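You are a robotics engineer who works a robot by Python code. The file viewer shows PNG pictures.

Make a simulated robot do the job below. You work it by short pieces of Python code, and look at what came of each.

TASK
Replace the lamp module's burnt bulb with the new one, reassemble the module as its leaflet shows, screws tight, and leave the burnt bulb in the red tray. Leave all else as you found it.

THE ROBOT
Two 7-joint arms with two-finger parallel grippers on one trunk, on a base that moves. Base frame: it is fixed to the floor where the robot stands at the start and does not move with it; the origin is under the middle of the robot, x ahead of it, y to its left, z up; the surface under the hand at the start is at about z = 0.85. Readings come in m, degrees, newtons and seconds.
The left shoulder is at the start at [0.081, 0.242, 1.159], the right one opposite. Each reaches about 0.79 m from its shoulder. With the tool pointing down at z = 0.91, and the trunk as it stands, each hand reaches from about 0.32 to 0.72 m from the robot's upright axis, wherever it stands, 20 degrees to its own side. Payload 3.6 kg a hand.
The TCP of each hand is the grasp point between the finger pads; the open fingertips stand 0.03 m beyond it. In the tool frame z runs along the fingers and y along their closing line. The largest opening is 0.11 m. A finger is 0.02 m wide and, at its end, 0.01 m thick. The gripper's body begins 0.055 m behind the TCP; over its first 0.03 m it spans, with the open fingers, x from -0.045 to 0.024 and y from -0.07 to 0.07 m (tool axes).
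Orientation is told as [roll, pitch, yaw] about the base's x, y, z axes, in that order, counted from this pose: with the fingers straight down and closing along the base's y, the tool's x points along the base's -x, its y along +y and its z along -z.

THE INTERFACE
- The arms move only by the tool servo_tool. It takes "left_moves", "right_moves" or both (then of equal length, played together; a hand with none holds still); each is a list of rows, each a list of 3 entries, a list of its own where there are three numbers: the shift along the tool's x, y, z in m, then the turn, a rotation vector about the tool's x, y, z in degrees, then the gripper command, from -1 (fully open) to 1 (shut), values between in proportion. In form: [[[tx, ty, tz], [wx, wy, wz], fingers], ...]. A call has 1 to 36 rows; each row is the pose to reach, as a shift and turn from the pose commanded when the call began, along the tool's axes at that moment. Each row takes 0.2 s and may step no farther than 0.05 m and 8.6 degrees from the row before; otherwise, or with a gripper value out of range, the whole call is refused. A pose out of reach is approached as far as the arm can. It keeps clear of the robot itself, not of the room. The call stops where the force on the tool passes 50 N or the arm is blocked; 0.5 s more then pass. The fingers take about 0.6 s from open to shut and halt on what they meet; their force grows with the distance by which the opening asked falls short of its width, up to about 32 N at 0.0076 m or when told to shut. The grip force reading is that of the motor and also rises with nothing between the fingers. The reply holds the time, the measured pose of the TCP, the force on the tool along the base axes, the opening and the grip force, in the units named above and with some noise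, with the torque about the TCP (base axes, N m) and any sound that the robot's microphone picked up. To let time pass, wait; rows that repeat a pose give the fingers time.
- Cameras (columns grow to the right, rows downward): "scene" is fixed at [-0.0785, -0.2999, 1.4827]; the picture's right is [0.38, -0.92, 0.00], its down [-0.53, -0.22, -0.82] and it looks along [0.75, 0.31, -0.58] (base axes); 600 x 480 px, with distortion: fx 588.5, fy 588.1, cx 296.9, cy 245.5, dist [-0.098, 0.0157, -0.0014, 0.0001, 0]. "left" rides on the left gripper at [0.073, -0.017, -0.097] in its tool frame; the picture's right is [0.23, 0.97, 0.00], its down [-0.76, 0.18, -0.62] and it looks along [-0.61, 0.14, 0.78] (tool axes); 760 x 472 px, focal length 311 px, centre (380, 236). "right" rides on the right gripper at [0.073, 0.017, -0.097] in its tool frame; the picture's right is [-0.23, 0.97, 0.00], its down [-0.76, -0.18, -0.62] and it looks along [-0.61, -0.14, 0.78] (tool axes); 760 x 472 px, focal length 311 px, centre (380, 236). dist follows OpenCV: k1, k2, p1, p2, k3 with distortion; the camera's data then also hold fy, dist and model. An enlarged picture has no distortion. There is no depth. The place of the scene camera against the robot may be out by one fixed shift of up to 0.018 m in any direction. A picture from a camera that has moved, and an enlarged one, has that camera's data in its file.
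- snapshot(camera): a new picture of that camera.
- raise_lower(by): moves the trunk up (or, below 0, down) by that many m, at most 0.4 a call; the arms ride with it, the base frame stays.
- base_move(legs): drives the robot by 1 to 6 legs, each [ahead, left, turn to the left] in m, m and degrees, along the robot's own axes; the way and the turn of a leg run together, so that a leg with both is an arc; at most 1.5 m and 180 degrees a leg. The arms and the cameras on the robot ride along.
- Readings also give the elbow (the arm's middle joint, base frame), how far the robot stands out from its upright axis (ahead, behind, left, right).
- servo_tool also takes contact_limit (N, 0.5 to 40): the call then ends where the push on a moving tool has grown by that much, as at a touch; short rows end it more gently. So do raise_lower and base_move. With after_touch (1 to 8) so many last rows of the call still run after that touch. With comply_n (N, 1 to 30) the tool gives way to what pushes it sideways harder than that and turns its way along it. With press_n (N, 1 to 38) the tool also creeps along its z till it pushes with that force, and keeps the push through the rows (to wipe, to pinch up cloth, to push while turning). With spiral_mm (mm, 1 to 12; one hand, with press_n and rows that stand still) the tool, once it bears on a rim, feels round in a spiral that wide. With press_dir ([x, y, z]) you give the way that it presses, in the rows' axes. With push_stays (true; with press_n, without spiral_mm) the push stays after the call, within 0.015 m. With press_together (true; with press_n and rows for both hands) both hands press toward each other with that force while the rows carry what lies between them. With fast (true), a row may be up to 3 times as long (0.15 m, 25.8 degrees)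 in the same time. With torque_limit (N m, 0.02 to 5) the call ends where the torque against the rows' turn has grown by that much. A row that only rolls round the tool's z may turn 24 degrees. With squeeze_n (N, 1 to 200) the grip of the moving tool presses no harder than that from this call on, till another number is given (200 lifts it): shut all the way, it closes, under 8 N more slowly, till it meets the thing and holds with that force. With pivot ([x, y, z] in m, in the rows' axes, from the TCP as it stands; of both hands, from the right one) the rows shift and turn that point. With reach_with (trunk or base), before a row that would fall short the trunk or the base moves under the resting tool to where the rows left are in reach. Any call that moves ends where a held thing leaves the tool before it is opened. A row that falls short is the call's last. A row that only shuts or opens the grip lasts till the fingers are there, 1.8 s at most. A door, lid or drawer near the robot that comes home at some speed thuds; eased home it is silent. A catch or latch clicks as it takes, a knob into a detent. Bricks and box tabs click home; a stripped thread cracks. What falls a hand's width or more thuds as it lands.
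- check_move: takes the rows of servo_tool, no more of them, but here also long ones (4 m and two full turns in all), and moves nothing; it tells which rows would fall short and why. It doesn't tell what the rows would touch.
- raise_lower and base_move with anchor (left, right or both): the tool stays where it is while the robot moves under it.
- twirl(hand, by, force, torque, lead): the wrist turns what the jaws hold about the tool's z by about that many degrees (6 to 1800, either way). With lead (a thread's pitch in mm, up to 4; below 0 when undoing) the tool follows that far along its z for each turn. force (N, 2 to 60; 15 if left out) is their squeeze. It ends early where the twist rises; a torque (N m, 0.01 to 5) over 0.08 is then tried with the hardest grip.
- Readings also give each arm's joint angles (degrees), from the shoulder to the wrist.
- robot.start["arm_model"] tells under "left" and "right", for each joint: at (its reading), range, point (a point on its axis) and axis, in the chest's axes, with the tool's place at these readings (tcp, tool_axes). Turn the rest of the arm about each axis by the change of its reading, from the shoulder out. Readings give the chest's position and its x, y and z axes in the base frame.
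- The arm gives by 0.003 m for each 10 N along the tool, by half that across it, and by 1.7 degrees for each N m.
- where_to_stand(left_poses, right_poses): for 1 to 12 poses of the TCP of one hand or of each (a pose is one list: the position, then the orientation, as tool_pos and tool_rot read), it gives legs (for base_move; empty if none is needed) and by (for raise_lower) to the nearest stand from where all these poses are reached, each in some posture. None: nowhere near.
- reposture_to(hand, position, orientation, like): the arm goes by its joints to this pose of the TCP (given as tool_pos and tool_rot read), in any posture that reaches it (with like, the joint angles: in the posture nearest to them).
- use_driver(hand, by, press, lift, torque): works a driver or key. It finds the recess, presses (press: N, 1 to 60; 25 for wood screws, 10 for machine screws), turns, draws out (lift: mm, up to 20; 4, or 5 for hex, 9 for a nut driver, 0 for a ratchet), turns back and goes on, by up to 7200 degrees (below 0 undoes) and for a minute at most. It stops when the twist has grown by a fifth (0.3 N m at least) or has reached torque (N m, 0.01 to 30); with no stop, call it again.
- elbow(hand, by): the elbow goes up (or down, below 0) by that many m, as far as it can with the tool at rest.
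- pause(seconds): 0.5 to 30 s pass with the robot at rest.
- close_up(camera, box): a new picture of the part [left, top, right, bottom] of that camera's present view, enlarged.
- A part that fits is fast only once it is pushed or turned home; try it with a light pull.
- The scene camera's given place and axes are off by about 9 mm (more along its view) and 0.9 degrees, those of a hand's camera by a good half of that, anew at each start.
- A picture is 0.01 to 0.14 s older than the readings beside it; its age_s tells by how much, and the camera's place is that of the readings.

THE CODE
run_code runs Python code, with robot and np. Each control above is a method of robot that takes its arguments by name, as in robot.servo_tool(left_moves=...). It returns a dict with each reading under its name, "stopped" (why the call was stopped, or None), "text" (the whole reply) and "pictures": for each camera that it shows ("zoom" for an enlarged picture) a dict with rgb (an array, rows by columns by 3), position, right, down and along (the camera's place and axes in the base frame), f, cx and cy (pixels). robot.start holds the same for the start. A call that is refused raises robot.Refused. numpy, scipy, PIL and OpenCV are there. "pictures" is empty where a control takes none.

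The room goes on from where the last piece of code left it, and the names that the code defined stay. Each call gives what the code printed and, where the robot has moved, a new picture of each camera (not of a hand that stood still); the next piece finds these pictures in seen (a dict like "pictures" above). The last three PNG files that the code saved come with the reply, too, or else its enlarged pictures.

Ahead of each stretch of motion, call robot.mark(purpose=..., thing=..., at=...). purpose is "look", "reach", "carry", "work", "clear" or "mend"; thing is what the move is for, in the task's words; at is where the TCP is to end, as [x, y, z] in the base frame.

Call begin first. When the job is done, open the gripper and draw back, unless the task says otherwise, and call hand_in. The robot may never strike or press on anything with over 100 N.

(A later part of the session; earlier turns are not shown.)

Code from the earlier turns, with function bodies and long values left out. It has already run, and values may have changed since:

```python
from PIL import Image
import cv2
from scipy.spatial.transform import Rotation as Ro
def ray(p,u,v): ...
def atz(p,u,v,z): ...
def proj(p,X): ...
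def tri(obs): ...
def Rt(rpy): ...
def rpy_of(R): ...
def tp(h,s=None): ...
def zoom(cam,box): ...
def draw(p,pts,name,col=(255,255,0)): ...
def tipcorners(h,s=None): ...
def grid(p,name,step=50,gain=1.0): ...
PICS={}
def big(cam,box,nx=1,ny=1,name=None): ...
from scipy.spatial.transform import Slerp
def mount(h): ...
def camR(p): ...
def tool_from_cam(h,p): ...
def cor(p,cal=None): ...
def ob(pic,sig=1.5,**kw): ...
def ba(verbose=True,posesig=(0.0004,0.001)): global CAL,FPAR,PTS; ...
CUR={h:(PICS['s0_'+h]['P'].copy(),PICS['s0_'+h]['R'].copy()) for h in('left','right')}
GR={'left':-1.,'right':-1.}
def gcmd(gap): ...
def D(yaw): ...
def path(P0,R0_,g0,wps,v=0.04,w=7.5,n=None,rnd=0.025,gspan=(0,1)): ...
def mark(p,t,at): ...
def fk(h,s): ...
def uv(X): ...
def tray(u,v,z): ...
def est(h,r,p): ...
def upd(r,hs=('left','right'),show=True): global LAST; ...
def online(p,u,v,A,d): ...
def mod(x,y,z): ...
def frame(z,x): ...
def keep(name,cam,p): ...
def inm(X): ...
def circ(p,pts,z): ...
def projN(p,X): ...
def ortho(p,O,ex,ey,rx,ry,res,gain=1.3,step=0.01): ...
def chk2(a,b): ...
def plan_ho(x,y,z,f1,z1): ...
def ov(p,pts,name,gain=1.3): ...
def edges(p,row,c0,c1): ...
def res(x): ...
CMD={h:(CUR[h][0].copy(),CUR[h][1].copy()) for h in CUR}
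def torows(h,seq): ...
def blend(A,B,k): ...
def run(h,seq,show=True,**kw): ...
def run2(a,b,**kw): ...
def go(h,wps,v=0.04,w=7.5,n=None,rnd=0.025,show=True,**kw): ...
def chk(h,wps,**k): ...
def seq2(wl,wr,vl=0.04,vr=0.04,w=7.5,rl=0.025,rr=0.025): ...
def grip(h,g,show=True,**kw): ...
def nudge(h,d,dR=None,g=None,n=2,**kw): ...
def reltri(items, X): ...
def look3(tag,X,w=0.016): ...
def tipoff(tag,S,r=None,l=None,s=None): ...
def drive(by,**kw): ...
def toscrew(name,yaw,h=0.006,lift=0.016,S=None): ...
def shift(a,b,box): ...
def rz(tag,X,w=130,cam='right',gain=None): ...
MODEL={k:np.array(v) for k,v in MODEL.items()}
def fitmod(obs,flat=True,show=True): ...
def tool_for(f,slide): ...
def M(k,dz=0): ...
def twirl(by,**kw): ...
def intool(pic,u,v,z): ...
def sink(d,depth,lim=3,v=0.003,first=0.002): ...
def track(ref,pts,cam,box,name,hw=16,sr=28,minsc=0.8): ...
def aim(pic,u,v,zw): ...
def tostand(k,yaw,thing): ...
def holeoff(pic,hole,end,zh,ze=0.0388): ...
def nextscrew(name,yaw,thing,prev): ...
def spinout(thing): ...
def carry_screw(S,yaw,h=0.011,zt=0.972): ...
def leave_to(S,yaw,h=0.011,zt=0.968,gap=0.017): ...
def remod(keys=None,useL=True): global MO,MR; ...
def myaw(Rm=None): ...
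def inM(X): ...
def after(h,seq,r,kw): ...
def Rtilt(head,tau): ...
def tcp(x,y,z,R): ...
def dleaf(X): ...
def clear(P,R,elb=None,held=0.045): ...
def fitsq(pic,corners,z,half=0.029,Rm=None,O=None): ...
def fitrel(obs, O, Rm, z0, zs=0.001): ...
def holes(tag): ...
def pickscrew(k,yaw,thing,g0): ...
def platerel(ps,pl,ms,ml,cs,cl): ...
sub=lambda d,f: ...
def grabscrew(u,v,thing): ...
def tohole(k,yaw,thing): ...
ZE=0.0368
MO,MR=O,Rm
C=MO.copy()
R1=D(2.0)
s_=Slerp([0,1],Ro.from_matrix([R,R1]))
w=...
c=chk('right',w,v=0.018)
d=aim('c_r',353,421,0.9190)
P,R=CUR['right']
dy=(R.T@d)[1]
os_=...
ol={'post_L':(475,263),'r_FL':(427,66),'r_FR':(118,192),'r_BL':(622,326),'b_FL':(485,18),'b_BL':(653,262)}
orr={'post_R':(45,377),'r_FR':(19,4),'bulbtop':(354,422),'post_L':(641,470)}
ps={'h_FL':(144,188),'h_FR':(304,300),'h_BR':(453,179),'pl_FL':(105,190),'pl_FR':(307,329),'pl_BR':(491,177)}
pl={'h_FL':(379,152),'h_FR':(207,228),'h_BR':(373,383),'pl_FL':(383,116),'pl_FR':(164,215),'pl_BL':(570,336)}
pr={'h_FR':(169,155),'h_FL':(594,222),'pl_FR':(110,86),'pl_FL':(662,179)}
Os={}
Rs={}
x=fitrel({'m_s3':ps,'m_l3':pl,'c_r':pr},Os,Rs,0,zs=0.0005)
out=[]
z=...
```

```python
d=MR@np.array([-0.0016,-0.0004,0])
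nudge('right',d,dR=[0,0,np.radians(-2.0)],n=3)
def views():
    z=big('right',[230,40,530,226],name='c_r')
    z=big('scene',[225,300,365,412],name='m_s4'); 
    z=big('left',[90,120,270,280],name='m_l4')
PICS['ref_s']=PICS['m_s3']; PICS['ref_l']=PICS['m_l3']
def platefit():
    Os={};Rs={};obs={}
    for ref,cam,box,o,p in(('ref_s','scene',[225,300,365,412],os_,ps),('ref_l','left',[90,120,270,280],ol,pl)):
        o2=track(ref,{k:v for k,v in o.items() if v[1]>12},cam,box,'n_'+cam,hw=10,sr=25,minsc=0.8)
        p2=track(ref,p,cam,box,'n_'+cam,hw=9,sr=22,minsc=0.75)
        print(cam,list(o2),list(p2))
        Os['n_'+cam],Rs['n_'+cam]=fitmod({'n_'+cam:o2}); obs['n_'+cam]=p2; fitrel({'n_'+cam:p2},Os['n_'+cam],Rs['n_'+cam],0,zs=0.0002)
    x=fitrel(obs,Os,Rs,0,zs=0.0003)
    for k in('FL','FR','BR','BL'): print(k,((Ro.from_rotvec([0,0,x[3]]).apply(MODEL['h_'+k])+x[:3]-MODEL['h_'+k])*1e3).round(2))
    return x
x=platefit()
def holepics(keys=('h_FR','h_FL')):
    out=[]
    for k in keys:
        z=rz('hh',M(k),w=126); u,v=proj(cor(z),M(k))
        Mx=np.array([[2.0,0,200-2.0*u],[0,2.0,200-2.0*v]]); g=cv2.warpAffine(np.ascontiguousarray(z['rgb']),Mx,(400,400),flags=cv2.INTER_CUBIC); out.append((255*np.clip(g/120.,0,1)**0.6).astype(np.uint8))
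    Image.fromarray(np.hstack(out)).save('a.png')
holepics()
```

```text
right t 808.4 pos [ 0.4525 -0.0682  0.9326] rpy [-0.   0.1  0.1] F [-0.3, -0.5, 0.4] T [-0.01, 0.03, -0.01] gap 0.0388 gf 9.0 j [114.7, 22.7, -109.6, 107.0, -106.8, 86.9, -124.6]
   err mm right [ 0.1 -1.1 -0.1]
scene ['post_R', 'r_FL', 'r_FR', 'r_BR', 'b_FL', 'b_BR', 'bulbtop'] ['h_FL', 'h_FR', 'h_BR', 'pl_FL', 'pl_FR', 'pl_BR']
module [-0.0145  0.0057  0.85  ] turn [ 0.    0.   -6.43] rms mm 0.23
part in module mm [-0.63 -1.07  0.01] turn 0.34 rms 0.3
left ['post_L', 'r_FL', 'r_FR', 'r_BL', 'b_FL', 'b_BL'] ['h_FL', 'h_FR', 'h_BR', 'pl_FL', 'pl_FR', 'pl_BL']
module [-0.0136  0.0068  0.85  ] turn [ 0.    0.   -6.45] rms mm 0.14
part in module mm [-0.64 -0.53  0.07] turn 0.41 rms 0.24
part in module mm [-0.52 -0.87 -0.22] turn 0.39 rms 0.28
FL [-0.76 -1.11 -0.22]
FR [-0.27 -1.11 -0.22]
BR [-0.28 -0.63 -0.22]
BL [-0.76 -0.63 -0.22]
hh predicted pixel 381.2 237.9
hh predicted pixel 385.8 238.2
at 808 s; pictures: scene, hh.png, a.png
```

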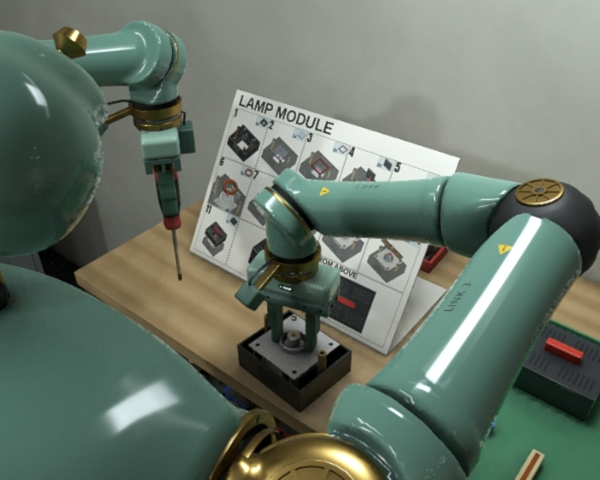

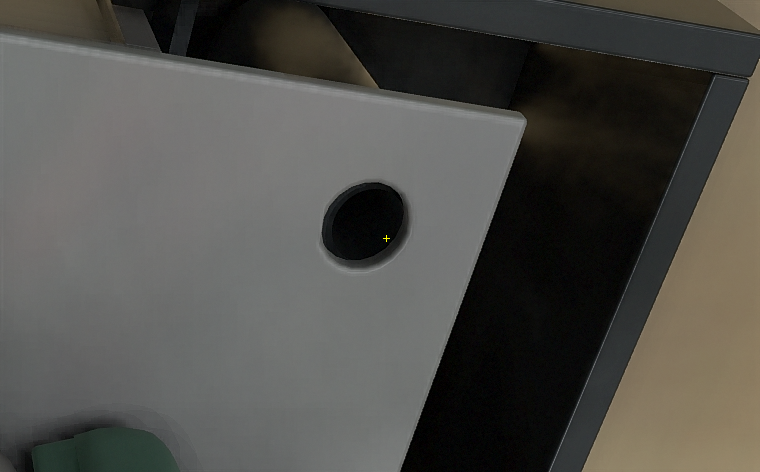

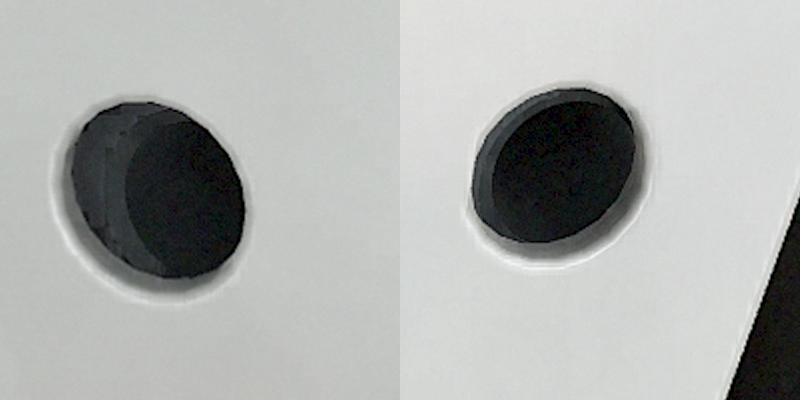

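```python
nudge('right',MR@np.array([0.0003,0.0008,0]),dR=[0,0,np.radians(-0.2)],n=2)
x=platefit(); holepics()
```

```text
right t 809.2 pos [ 0.4532 -0.067   0.9319] rpy [-0.   0.1  0.1] F [-1.2, 0.0, 0.5] T [-0.05, -0.01, -0.01] gap 0.0388 gf 9.5 j [114.6, 22.5, -109.5, 106.7, -106.7, 86.9, -124.7]
   err mm right [ 0.2 -0.1 -0.9]
scene ['post_R', 'r_FL', 'r_FR', 'r_BR', 'b_FL', 'b_BR', 'bulbtop'] ['h_FL', 'h_FR', 'h_BR', 'pl_FL', 'pl_FR', 'pl_BR']
module [-0.0145  0.0057  0.85  ] turn [ 0.    0.   -6.43] rms mm 0.23
part in module mm [-0.25  0.04  0.  ] turn 0.39 rms 0.28
left ['post_L', 'r_FL', 'r_FR', 'r_BL', 'b_FL', 'b_BL'] ['h_FL', 'h_FR', 'h_BR', 'pl_FL', 'pl_FR', 'pl_BL']
module [-0.0134  0.0069  0.85  ] turn [ 0.    0.   -6.43] rms mm 0.17
part in module mm [-0.17  0.77 -0.  ] turn 0.36 rms 0.23
part in module mm [-0.01  0.34 -0.39] turn 0.38 rms 0.27
FL [-0.25  0.1  -0.39]
FR [ 0.22  0.1  -0.39]
BR [ 0.22  0.57 -0.39]
BL [-0.25  0.57 -0.39]
hh predicted pixel 383.3 240.9
hh predicted pixel 383.7 239.4
at 809 s; pictures: scene, hh.png, a.png
```

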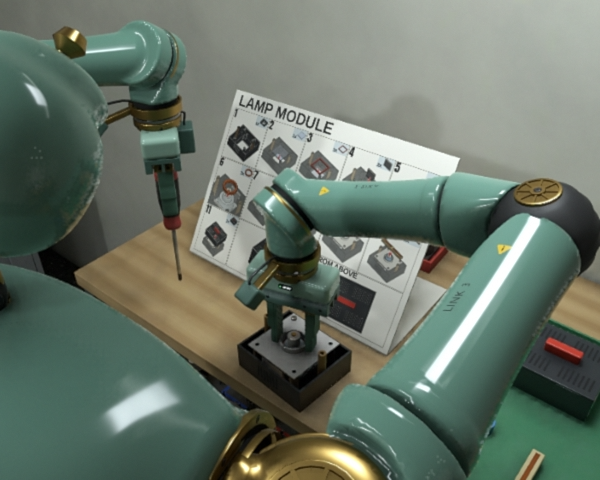

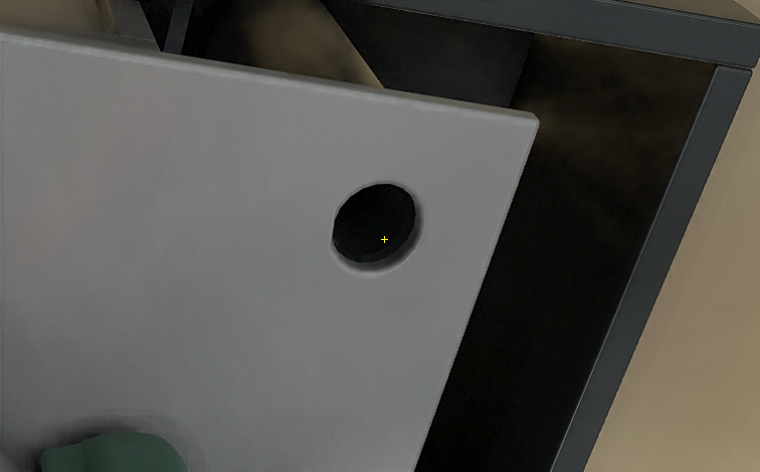

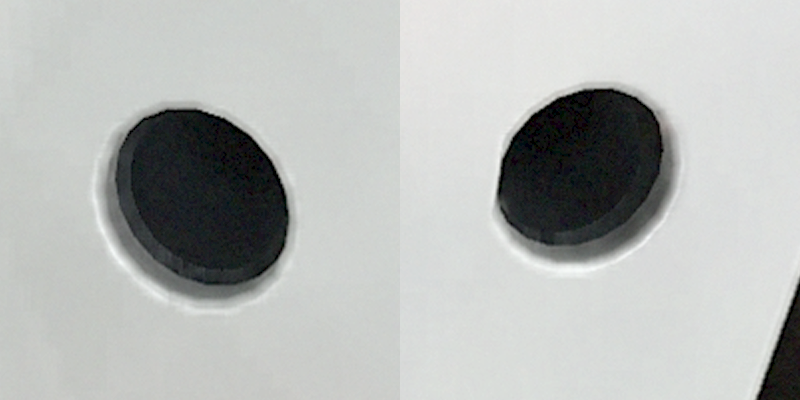

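```python
MO,MR=fitmod({'m_s3':os_,'m_l3':ol}); REFO,REFR=MO.copy(),MR.copy()
REFS=[('ref_s',{**os_,'post_L':(185,64)} if False else os_,'scene',[225,300,365,412]),('ref_l',ol,'left',[90,120,270,280])]
mark('clear','plate',CUR['right'][0]+[0,0,0.03])
grip('right',gcmd(0.052))
pickscrew('st2',-75,'second screw',gcmd(0.052))
x=platefit()
```

```text
module [-0.0138  0.0064  0.85  ] turn [ 0.    0.   -6.56] rms mm 0.56
right t 809.8 pos [ 0.4524 -0.0668  0.9327] rpy [-0.1  0.1 -0.5] F [0.2, -0.1, -0.2] T [0.05, 0.01, 0.0] gap 0.0521 gf 0.0 j [114.7, 22.5, -109.5, 106.8, -106.7, 87.0, -124.2]
every row is in reach
right t 813.1 pos [ 0.4034 -0.2591  0.9036] rpy [ -0.    0.1 -75.2] F [0.0, 0.1, 0.4] T [0.02, -0.01, 0.02] gap 0.028 gf 0.0 j [113.2, 60.9, -114.3, 127.2, -119.9, 90.2, -66.1]
   err mm right [ 0.9 -1.5  0.2]
f1 predicted pixel 384.1 238.0
scene ['post_R', 'r_FL', 'r_FR', 'r_BR', 'b_FL', 'b_BR'] ['h_FL', 'h_FR', 'h_BR', 'pl_FL', 'pl_FR', 'pl_BR']
module [-0.0145  0.0057  0.85  ] turn [ 0.    0.   -6.43] rms mm 0.22
part in module mm [-0.22  0.01 -0.02] turn 0.29 rms 0.29
left ['post_L', 'r_FL', 'r_FR', 'r_BL', 'b_FL', 'b_BL'] ['h_FL', 'h_FR', 'h_BR', 'pl_FL', 'pl_FR', 'pl_BL']
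module [-0.014   0.0079  0.85  ] turn [ 0.    0.   -6.91] rms mm 1.31
part in module mm [ 0.52 -0.38 -0.01] turn 0.78 rms 0.18
part in module mm [ 0.11 -0.01  0.1 ] turn 0.54 rms 0.4
FL [-0.23 -0.34  0.1 ]
FR [ 0.44 -0.34  0.1 ]
BR [0.44 0.33 0.1 ]
BL [-0.23  0.33  0.1 ]
at 813 s; pictures: scene, right, f1.png
```

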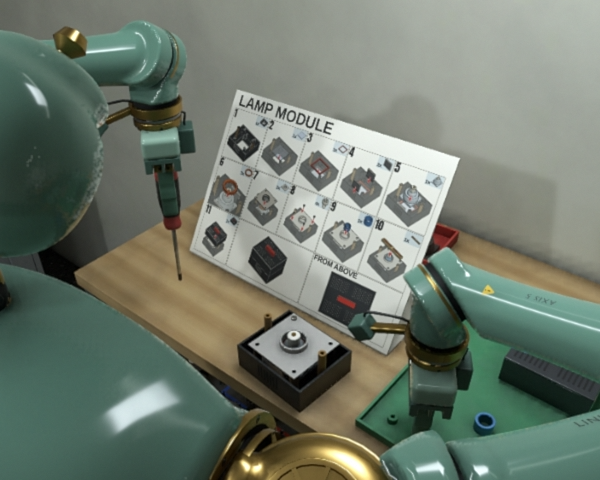

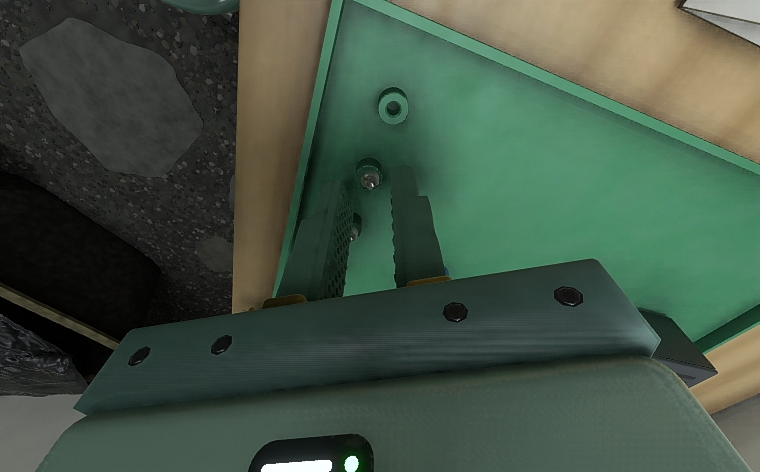

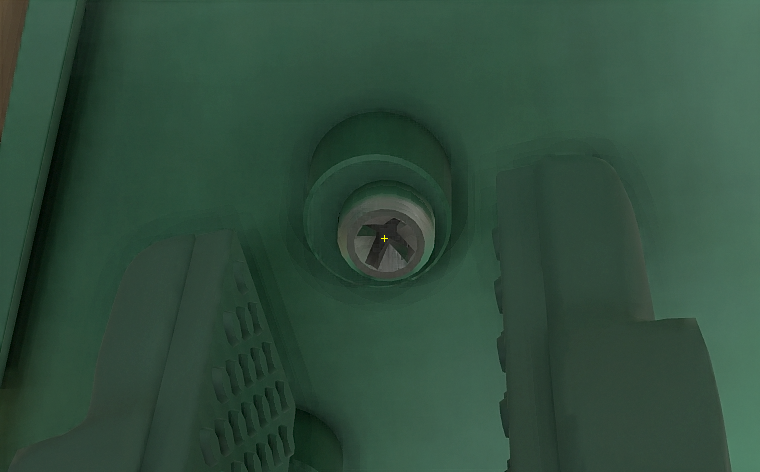

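```python
def grabscrew(u,v,thing):
    d=aim('f1',u,v,0.8667); e=CUR['right'][0]-CMD['right'][0]; e[2]=0
    d=0.8*d+0.7*e; Pc,Rc=CMD['right']; Rv=D(rpy_of(Rc)[2]); z=Pc[2]-(CUR['right'][0][2]-0.8924)
    r=run('right',path(Pc,Rc,GR['right'],[(Pc+d+[0,0,-0.002],Rv,gcmd(0.0128)),(np.array([*(Pc+d)[:2],min(z,0.8924)-0.003]),Rv,gcmd(0.0128))],v=0.0025,rnd=0.0005),contact_limit=2.5,squeeze_n=14)
    h=CUR['right'][0][2]-0.8924; print('tips over stand',h)
    if -0.0012<h<0.0026:
        mark('work',thing,CUR['right'][0]); grip('right',1.0,squeeze_n=14)
    rz('f2',CUR['right'][0]-[0,0,0.027],w=126)
upd(robot.pause(seconds=0.5)) if False else None
grabscrew(386,243,'second screw')
```

```text
offset mm tool [ 1.29 -0.34  0.  ]
right t 815.4 pos [ 0.4015 -0.2576  0.8915] rpy [ -0.    0.1 -75.1] F [-0.3, 0.9, -0.3] T [-0.01, 0.0, -0.03] gap 0.0143 gf 3.0 j [111.3, 60.5, -114.6, 127.2, -121.3, 88.6, -64.6]
STOPPED: stopped in row 7 (right hand): the force on the tool changed by as much as was asked; the commanded pose now lies on the row's line, as far along as the tool got
  >> ["stopped in row 7 (right hand): the force on the tool changed by as much as was asked; the commanded pose now lies on the row's line, as far along as the tool got"]
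tips over stand -0.0008942236863030972
right t 815.9 pos [ 0.4017 -0.2576  0.8915] rpy [ -0.1   0.2 -75.1] F [-1.9, 0.2, -0.3] T [0.03, 0.01, -0.01] gap 0.0142 gf 12.5 j [111.2, 60.4, -114.5, 127.0, -121.2, 88.6, -64.7]
f2 predicted pixel 380.1 237.3
at 816 s; pictures: scene, right, f2.png
```

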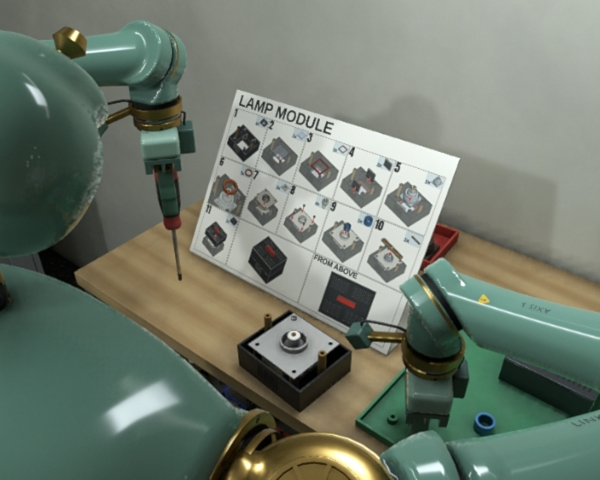

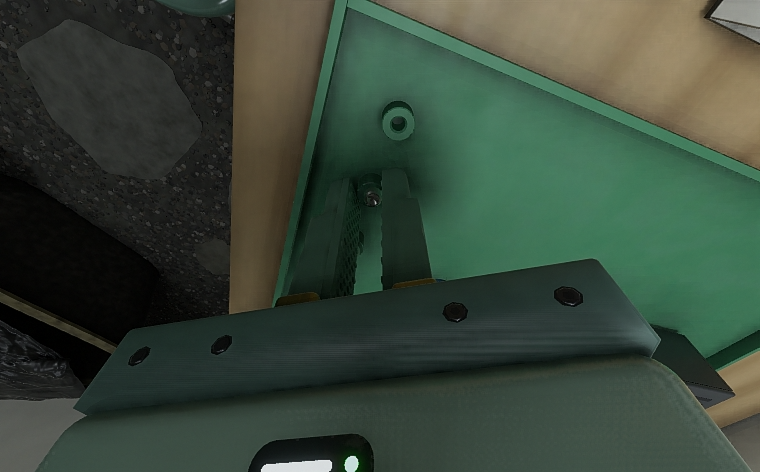

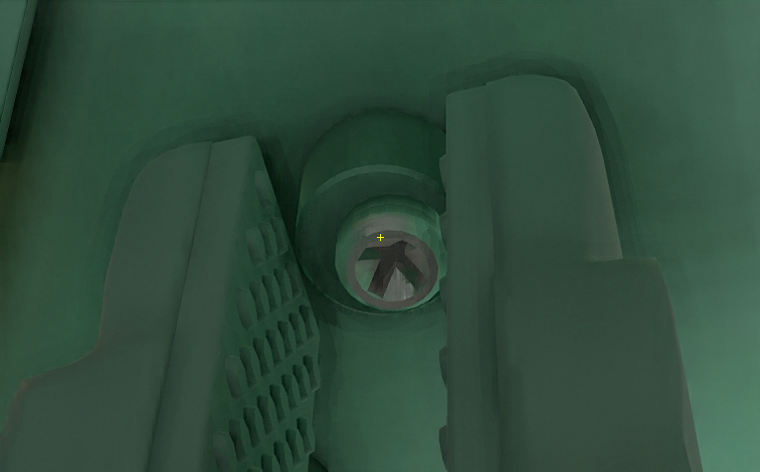

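```python
mark('mend','second screw',CUR['right'][0]+[0,0,0.003])
grip('right',gcmd(0.0175))
d=aim('f2',392,269,0.8667)
dz=0.8944-CUR['right'][0][2]
nudge('right',0.7*d+[0,0,dz],n=2)
rz('f2',CUR['right'][0]-[0,0,0.027],w=126)
```

```text
right t 816.5 pos [ 0.402  -0.2569  0.8929] rpy [  0.   -0.3 -75.2] F [0.6, 0.2, 0.2] T [-0.03, -0.01, 0.01] gap 0.0179 gf 0.0 j [111.4, 60.1, -114.6, 127.1, -121.6, 89.0, -64.4]
offset mm tool [-2.19  0.06  0.01]
right t 817.3 pos [ 0.4017 -0.2575  0.8933] rpy [  0.   -0.3 -75.2] F [0.0, 0.2, 0.7] T [-0.04, 0.01, 0.02] gap 0.0179 gf 0.1 j [111.6, 60.3, -114.6, 127.3, -121.5, 89.1, -64.6]
   err mm right [-0.3  1.6  0.3]
f2 predicted pixel 384.8 241.1
at 817 s; pictures: scene, right, f2.png
```

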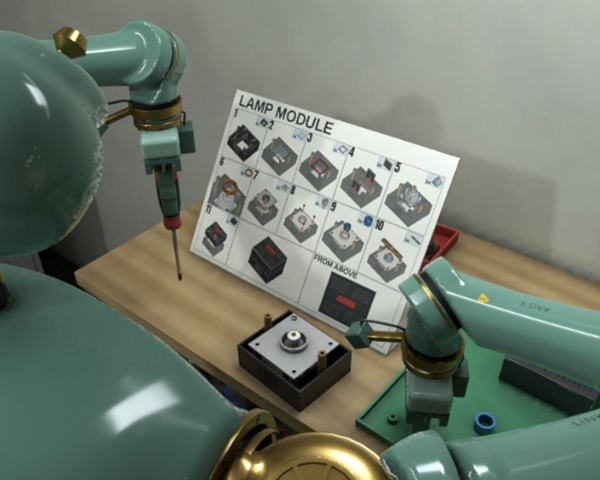

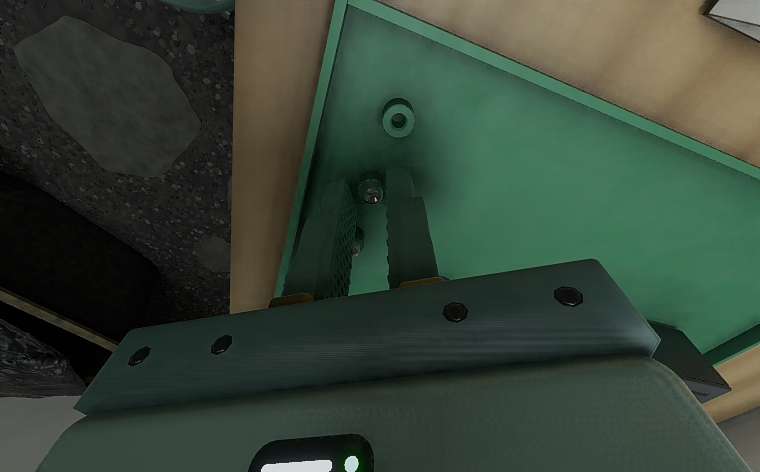

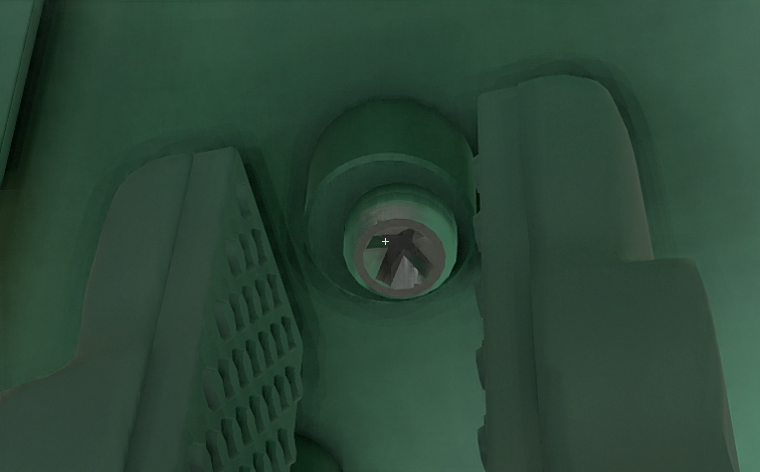

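```python
d=aim('f2',400,256,0.8667)
nudge('right',0.5*d+[0,0,0.8947-CUR['right'][0][2]],n=2)
print(CUR['right'][0])
if CUR['right'][0][2]>0.8938: 
    mark('work','second screw',CUR['right'][0]); grip('right',1.0,squeeze_n=14)
rz('f2',CUR['right'][0]-[0,0,0.027],w=126)
```

```text
offset mm tool [-1.21  0.9   0.01]
right t 818.1 pos [ 0.4018 -0.259   0.8946] rpy [  0.   -0.3 -75.2] F [0.2, -0.6, 0.5] T [-0.01, -0.03, 0.01] gap 0.0179 gf 0.0 j [111.8, 60.6, -114.6, 127.2, -121.4, 89.3, -65.0]
   err mm right [-0.7 -0.2  0.1]
[ 0.4018 -0.259   0.8946]
right t 818.8 pos [ 0.4016 -0.2594  0.8947] rpy [ -0.   -0.3 -75.2] F [-0.1, -0.9, 1.2] T [-0.03, -0.01, -0.01] gap 0.0081 gf 16.9 j [111.8, 60.6, -114.6, 127.2, -121.3, 89.4, -65.1]
f2 predicted pixel 385.3 241.2
at 819 s; pictures: scene, right, f2.png
```

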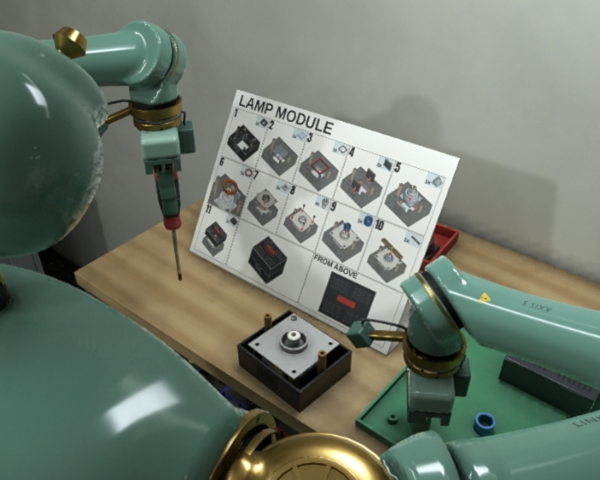

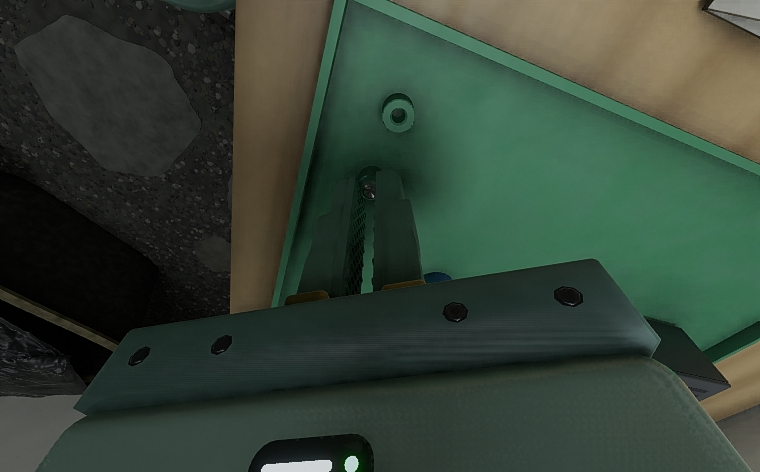

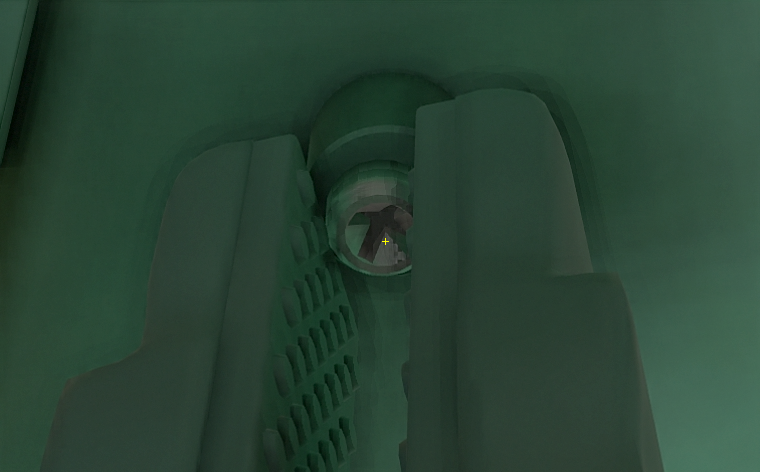

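```python
def tohole(k,yaw,thing):
    S=M(k); S[2]=0.900; S=S+D(yaw)@[0.0002,0.0004,0]
    w=carry_screw(S,yaw,h=0.013); c=chk('right',w,v=0.028); print(c)
    if c.startswith('every'):
        mark('carry',thing,S+[0,0,0.034]); go('right',w,v=0.028,rnd=0.012); rz('f3',S,w=126); rz('f3s',S+[0,0,0.004],w=100,cam='scene')
tohole('h_FR',0,'second screw'); print(ZE)
```

```text
every row is in reach
right t 822.3 pos [ 0.4095 -0.086   0.9432] rpy [-0.1  0.  -0.2] F [-0.8, 0.3, -0.2] T [0.01, 0.01, 0.0] gap 0.0082 gf 16.5 j [118.4, 27.6, -108.7, 119.1, -107.2, 87.8, -117.8]
   err mm right [3.  0.4 0.2]
f3 predicted pixel 383.9 238.2
f3s predicted pixel 303.0 241.9
0.0368
at 822 s; pictures: scene, right, f3.png, f3s.png
```

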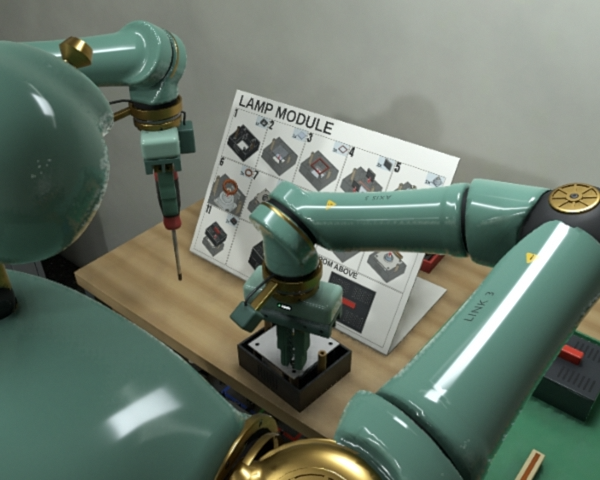

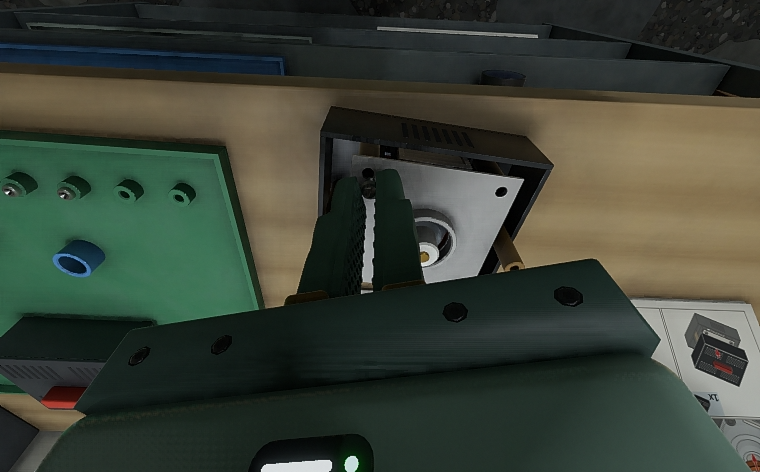

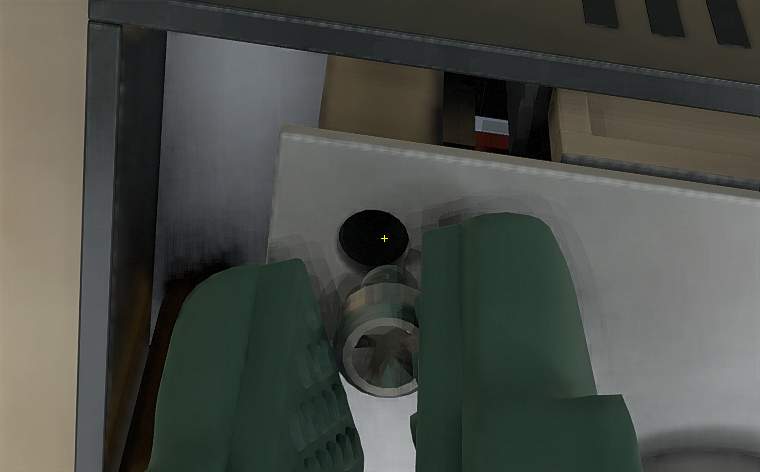

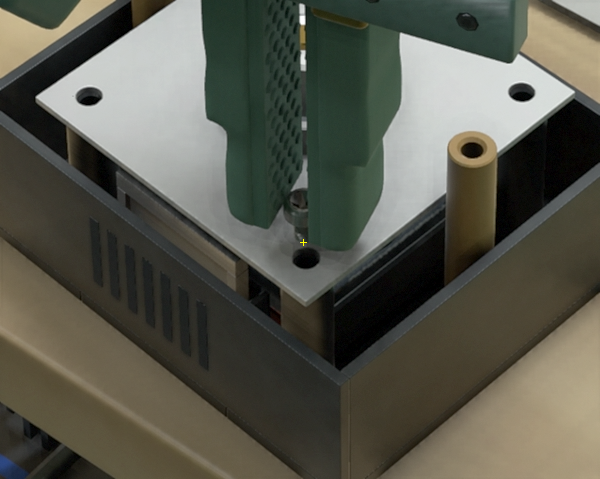

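```python
d=holeoff('f3',(373,242),(385,286),0.900,ze=0.0372); e=CUR['right'][0]-CMD['right'][0]; e[2]=0; print(d,e)
nudge('right',d+0.7*e+[0,0,-0.0045],n=3)
S=M('h_FR'); rz('f3',S,w=126); rz('f3s',S+[0,0,0.004],w=100,cam='scene')
```

```text
hole-end mm [ 1.19 -0.93  6.02]
[-0.0012 -0.0009  0.    ] [0.002  0.0003 0.    ]
right t 823.3 pos [ 0.4091 -0.087   0.9383] rpy [-0.1 -0.1 -0.2] F [-0.9, -0.2, 0.9] T [-0.04, -0.04, -0.02] gap 0.0082 gf 16.5 j [118.0, 27.8, -109.0, 119.6, -107.9, 87.4, -117.1]
   err mm right [ 1.5 -0.  -0.3]
f3 predicted pixel 384.8 239.3
f3s predicted pixel 305.0 241.7
at 823 s; pictures: scene, right, f3.png, f3s.png
```

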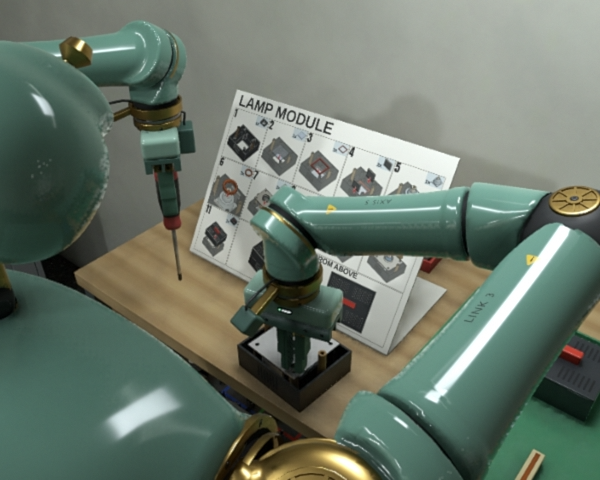

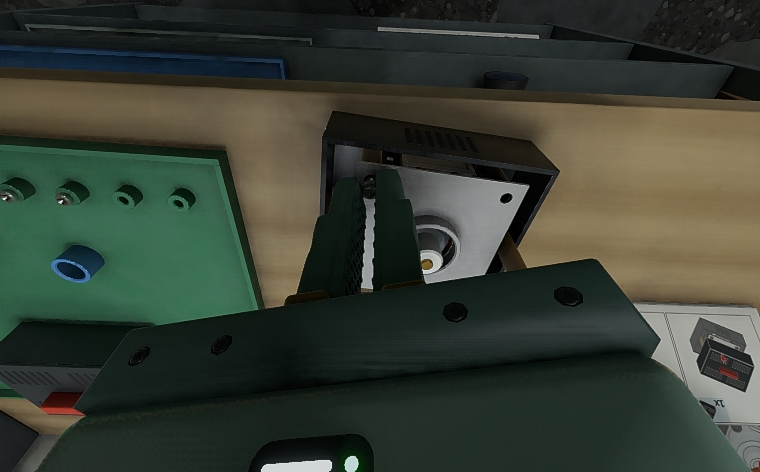

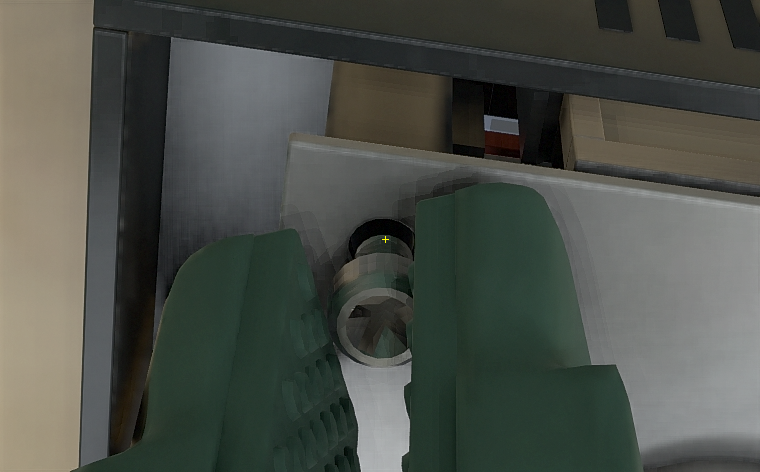

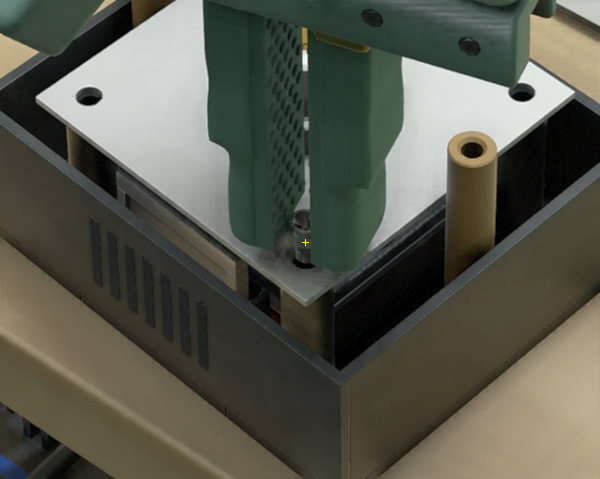

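```python
d=holeoff('f3',(383,251),(381,255),0.900,ze=0.0372); e=CUR['right'][0]-CMD['right'][0]; e[2]=0; print(d,e)
sink(d+0.4*e,0.009,lim=4,v=0.002)
print('tips over plate',CUR['right'][0][2]-0.93)
S=M('h_FR'); rz('f3',S,w=126); rz('f3s',S+[0,0,0.004],w=100,cam='scene')
```

```text
hole-end mm [-0.23  0.09  1.07]
[0.0002 0.0001 0.    ] [ 0.0008 -0.      0.    ]
right t 824.9 pos [ 0.4094 -0.0872  0.9335] rpy [-0.1 -0.  -0.2] F [0.5, 0.0, -0.9] T [-0.03, 0.02, 0.01] gap 0.0082 gf 16.3 j [117.5, 27.7, -109.4, 119.5, -108.4, 86.9, -116.9]
STOPPED: stopped in row 6 (right hand): the force on the tool changed by as much as was asked; the commanded pose now lies on the row's line, as far along as the tool got
  >> ["stopped in row 6 (right hand): the force on the tool changed by as much as was asked; the commanded pose now lies on the row's line, as far along as the tool got"]
tips over plate 0.003506382820645193
f3 predicted pixel 384.9 236.9
f3s predicted pixel 305.0 241.7
at 825 s; pictures: scene, right, f3.png, f3s.png
```

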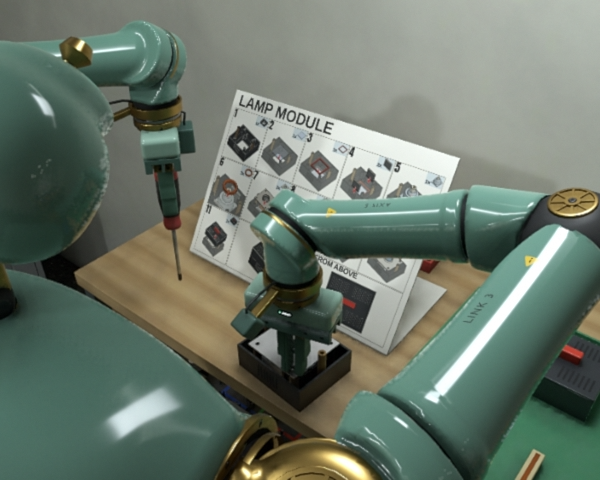

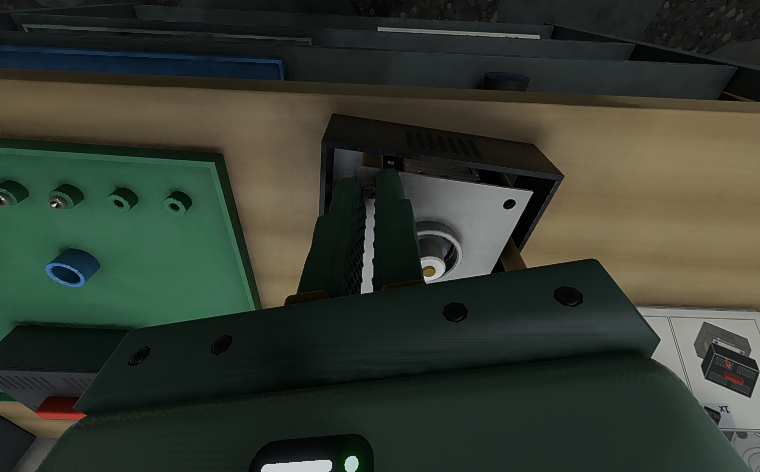

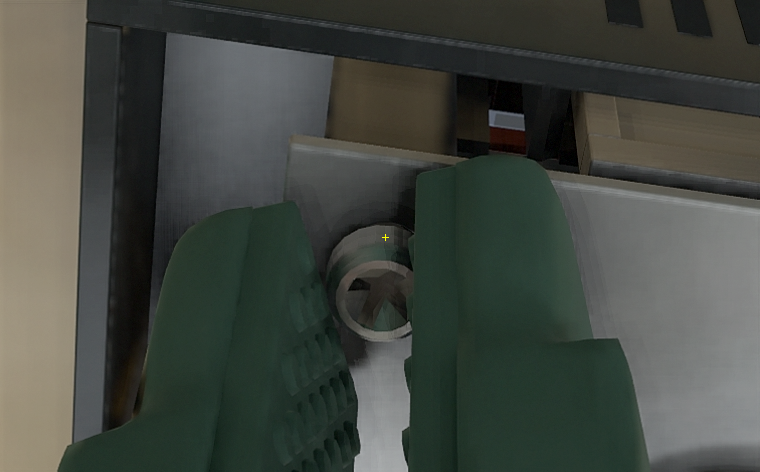

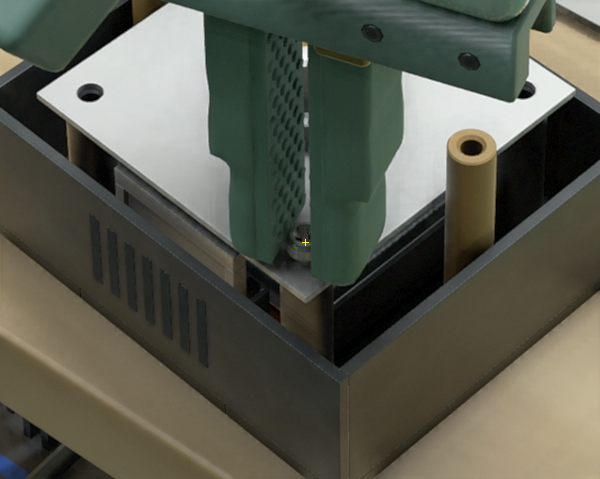

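```python
mark('work','second screw',CUR['right'][0]-[0,0,0.002])
r=twirl(1150,force=12,lead=0.7,torque=0.04)
remod(); x=platefit()
S=M('h_FR'); rz('t2',S+[0,0,0.004],w=126); rz('t2l',S+[0,0,0.004],w=126,cam='left'); rz('t2s',S+[0,0,0.004],w=100,cam='scene')
```

```text
right t 879.9 pos [ 0.4077 -0.0871  0.9327] rpy [ -0.9   0.4 109.1] F [1.0, 0.4, 0.2] T [0.0, 0.01, 0.05] gap 0.0155 gf 0.0 j [94.4, 30.3, -84.7, 120.3, -134.0, 116.1, 121.6]
  >> ['fingers rolled: 1150.0', 'strokes: 7']
module [-0.0107  0.0055  0.85  ] turn -9.99 n 10 res [0.1 0.1 0.1 0.1 0.3 0.3 0.2 0.2 0.1 0.1]
scene ['post_R', 'r_FL', 'r_FR', 'r_BR', 'b_FL', 'b_BR'] ['h_FL', 'h_BR', 'pl_FL', 'pl_FR', 'pl_BR']
module [-0.0114  0.0049  0.85  ] turn [ 0.    0.   -9.86] rms mm 0.18
part in module mm [ 0.14 -1.58  0.19] turn 2.35 rms 1.97
left ['post_L', 'r_FL', 'r_BL', 'b_FL', 'b_BL'] ['h_FL', 'h_BR', 'pl_FR', 'pl_BL']
module [-0.0104  0.0053  0.85  ] turn [ 0.    0.   -7.45] rms mm 4.22
part in module mm [ 2.04  0.58 -0.78] turn -1.61 rms 1.07
part in module mm [ 1.98 -0.3  -1.73] turn 0.31 rms 2.03
FL [ 1.79 -0.49 -1.73]
FR [ 2.18 -0.49 -1.73]
BR [ 2.18 -0.1  -1.73]
BL [ 1.79 -0.1  -1.73]
t2 predicted pixel 382.8 238.9
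t2l predicted pixel 383.7 239.0
t2s predicted pixel 303.1 241.1
at 880 s; pictures: scene, right, t2.png, t2l.png, t2s.png
```

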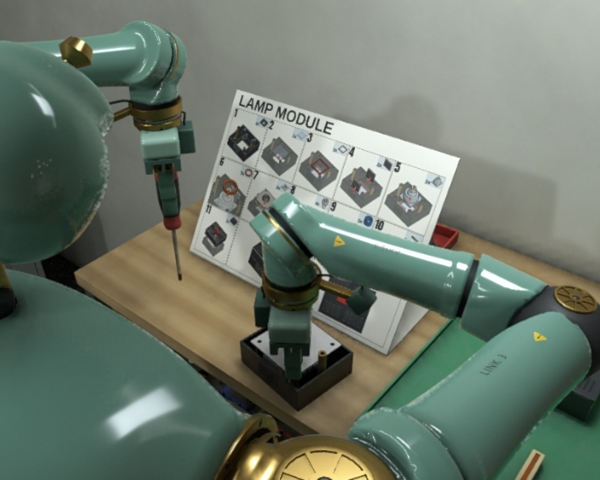

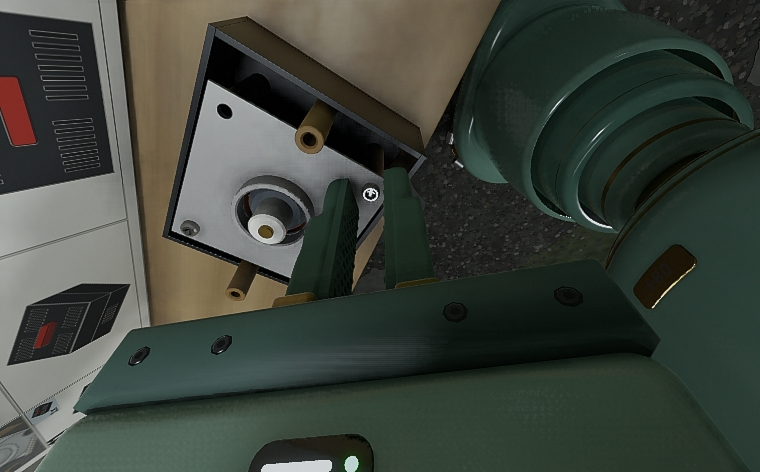

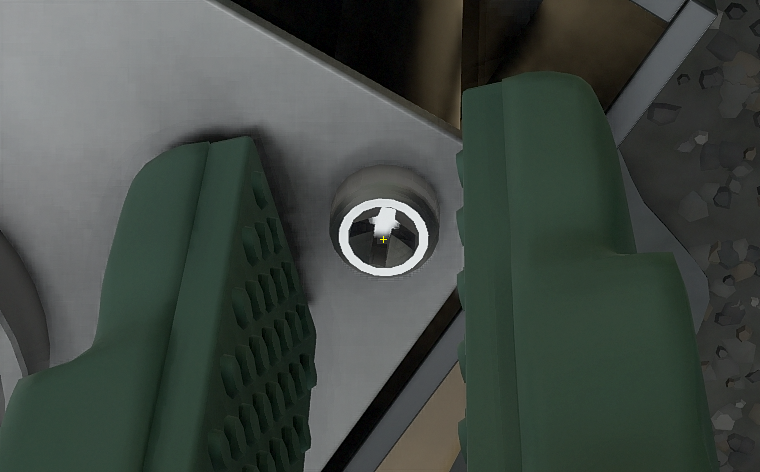

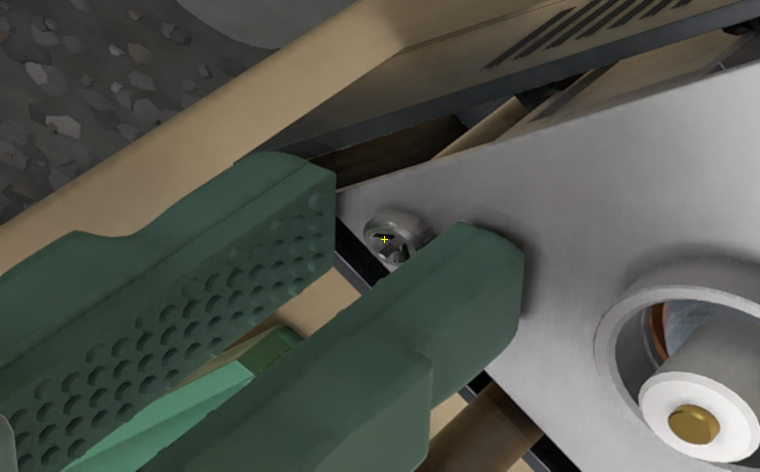

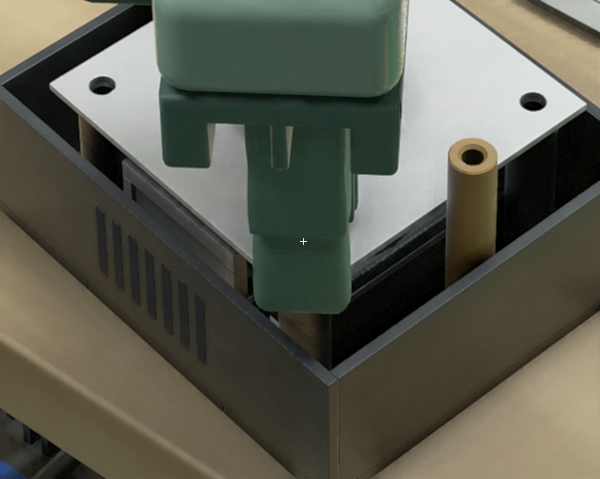

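```python
X,e=tri([(cor(PICS['t2']),384,237),(cor(PICS['t2l']),387,243)]); print('head top',inM(X),e)
pickscrew('st3',-140,'third screw',GR['right'])
remod(); x=platefit()
```

```text
head top [-0.0355 -0.036   0.0541] [0.0003641954395880208, 0.0003641954395879861]
every row is in reach
right t 884.2 pos [ 0.3902 -0.2928  0.9027] rpy [  -0.3    0.1 -140.2] F [0.0, -0.3, -0.3] T [0.02, -0.02, -0.02] gap 0.0166 gf 0.1 j [104.5, 70.4, -102.4, 130.1, -125.1, 98.3, -9.9]
   err mm right [-1.5 -0.8 -0.8]
f1 predicted pixel 383.8 236.5
module [-0.0107  0.0056  0.85  ] turn -9.98 n 10 res [0.1 0.1 0.  0.3 0.3 0.2 0.3 0.1 0.1 0.1]
scene ['post_R', 'r_FL', 'r_FR', 'r_BR', 'b_FL', 'b_BR'] ['h_FL', 'h_FR', 'h_BR', 'pl_FL', 'pl_FR', 'pl_BR']
module [-0.0114  0.0049  0.85  ] turn [ 0.    0.   -9.86] rms mm 0.17
part in module mm [ 0.66  0.69 -0.11] turn 0.12 rms 0.92
left ['post_L', 'r_FL', 'r_FR', 'r_BL', 'b_FL', 'b_BL'] ['h_FL', 'h_BR', 'pl_FR', 'pl_BL']
module [-0.0109  0.0059  0.85  ] turn [ 0.    0.   -7.94] rms mm 3.93
part in module mm [ 1.5   0.83 -0.16] turn -1.69 rms 0.18
part in module mm [ 1.26  0.74 -0.41] turn -0.79 rms 0.91
FL [ 1.76  1.24 -0.41]
FR [ 0.77  1.25 -0.41]
BR [ 0.76  0.25 -0.41]
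BL [ 1.75  0.24 -0.41]
at 884 s; pictures: scene, right, f1.png
```

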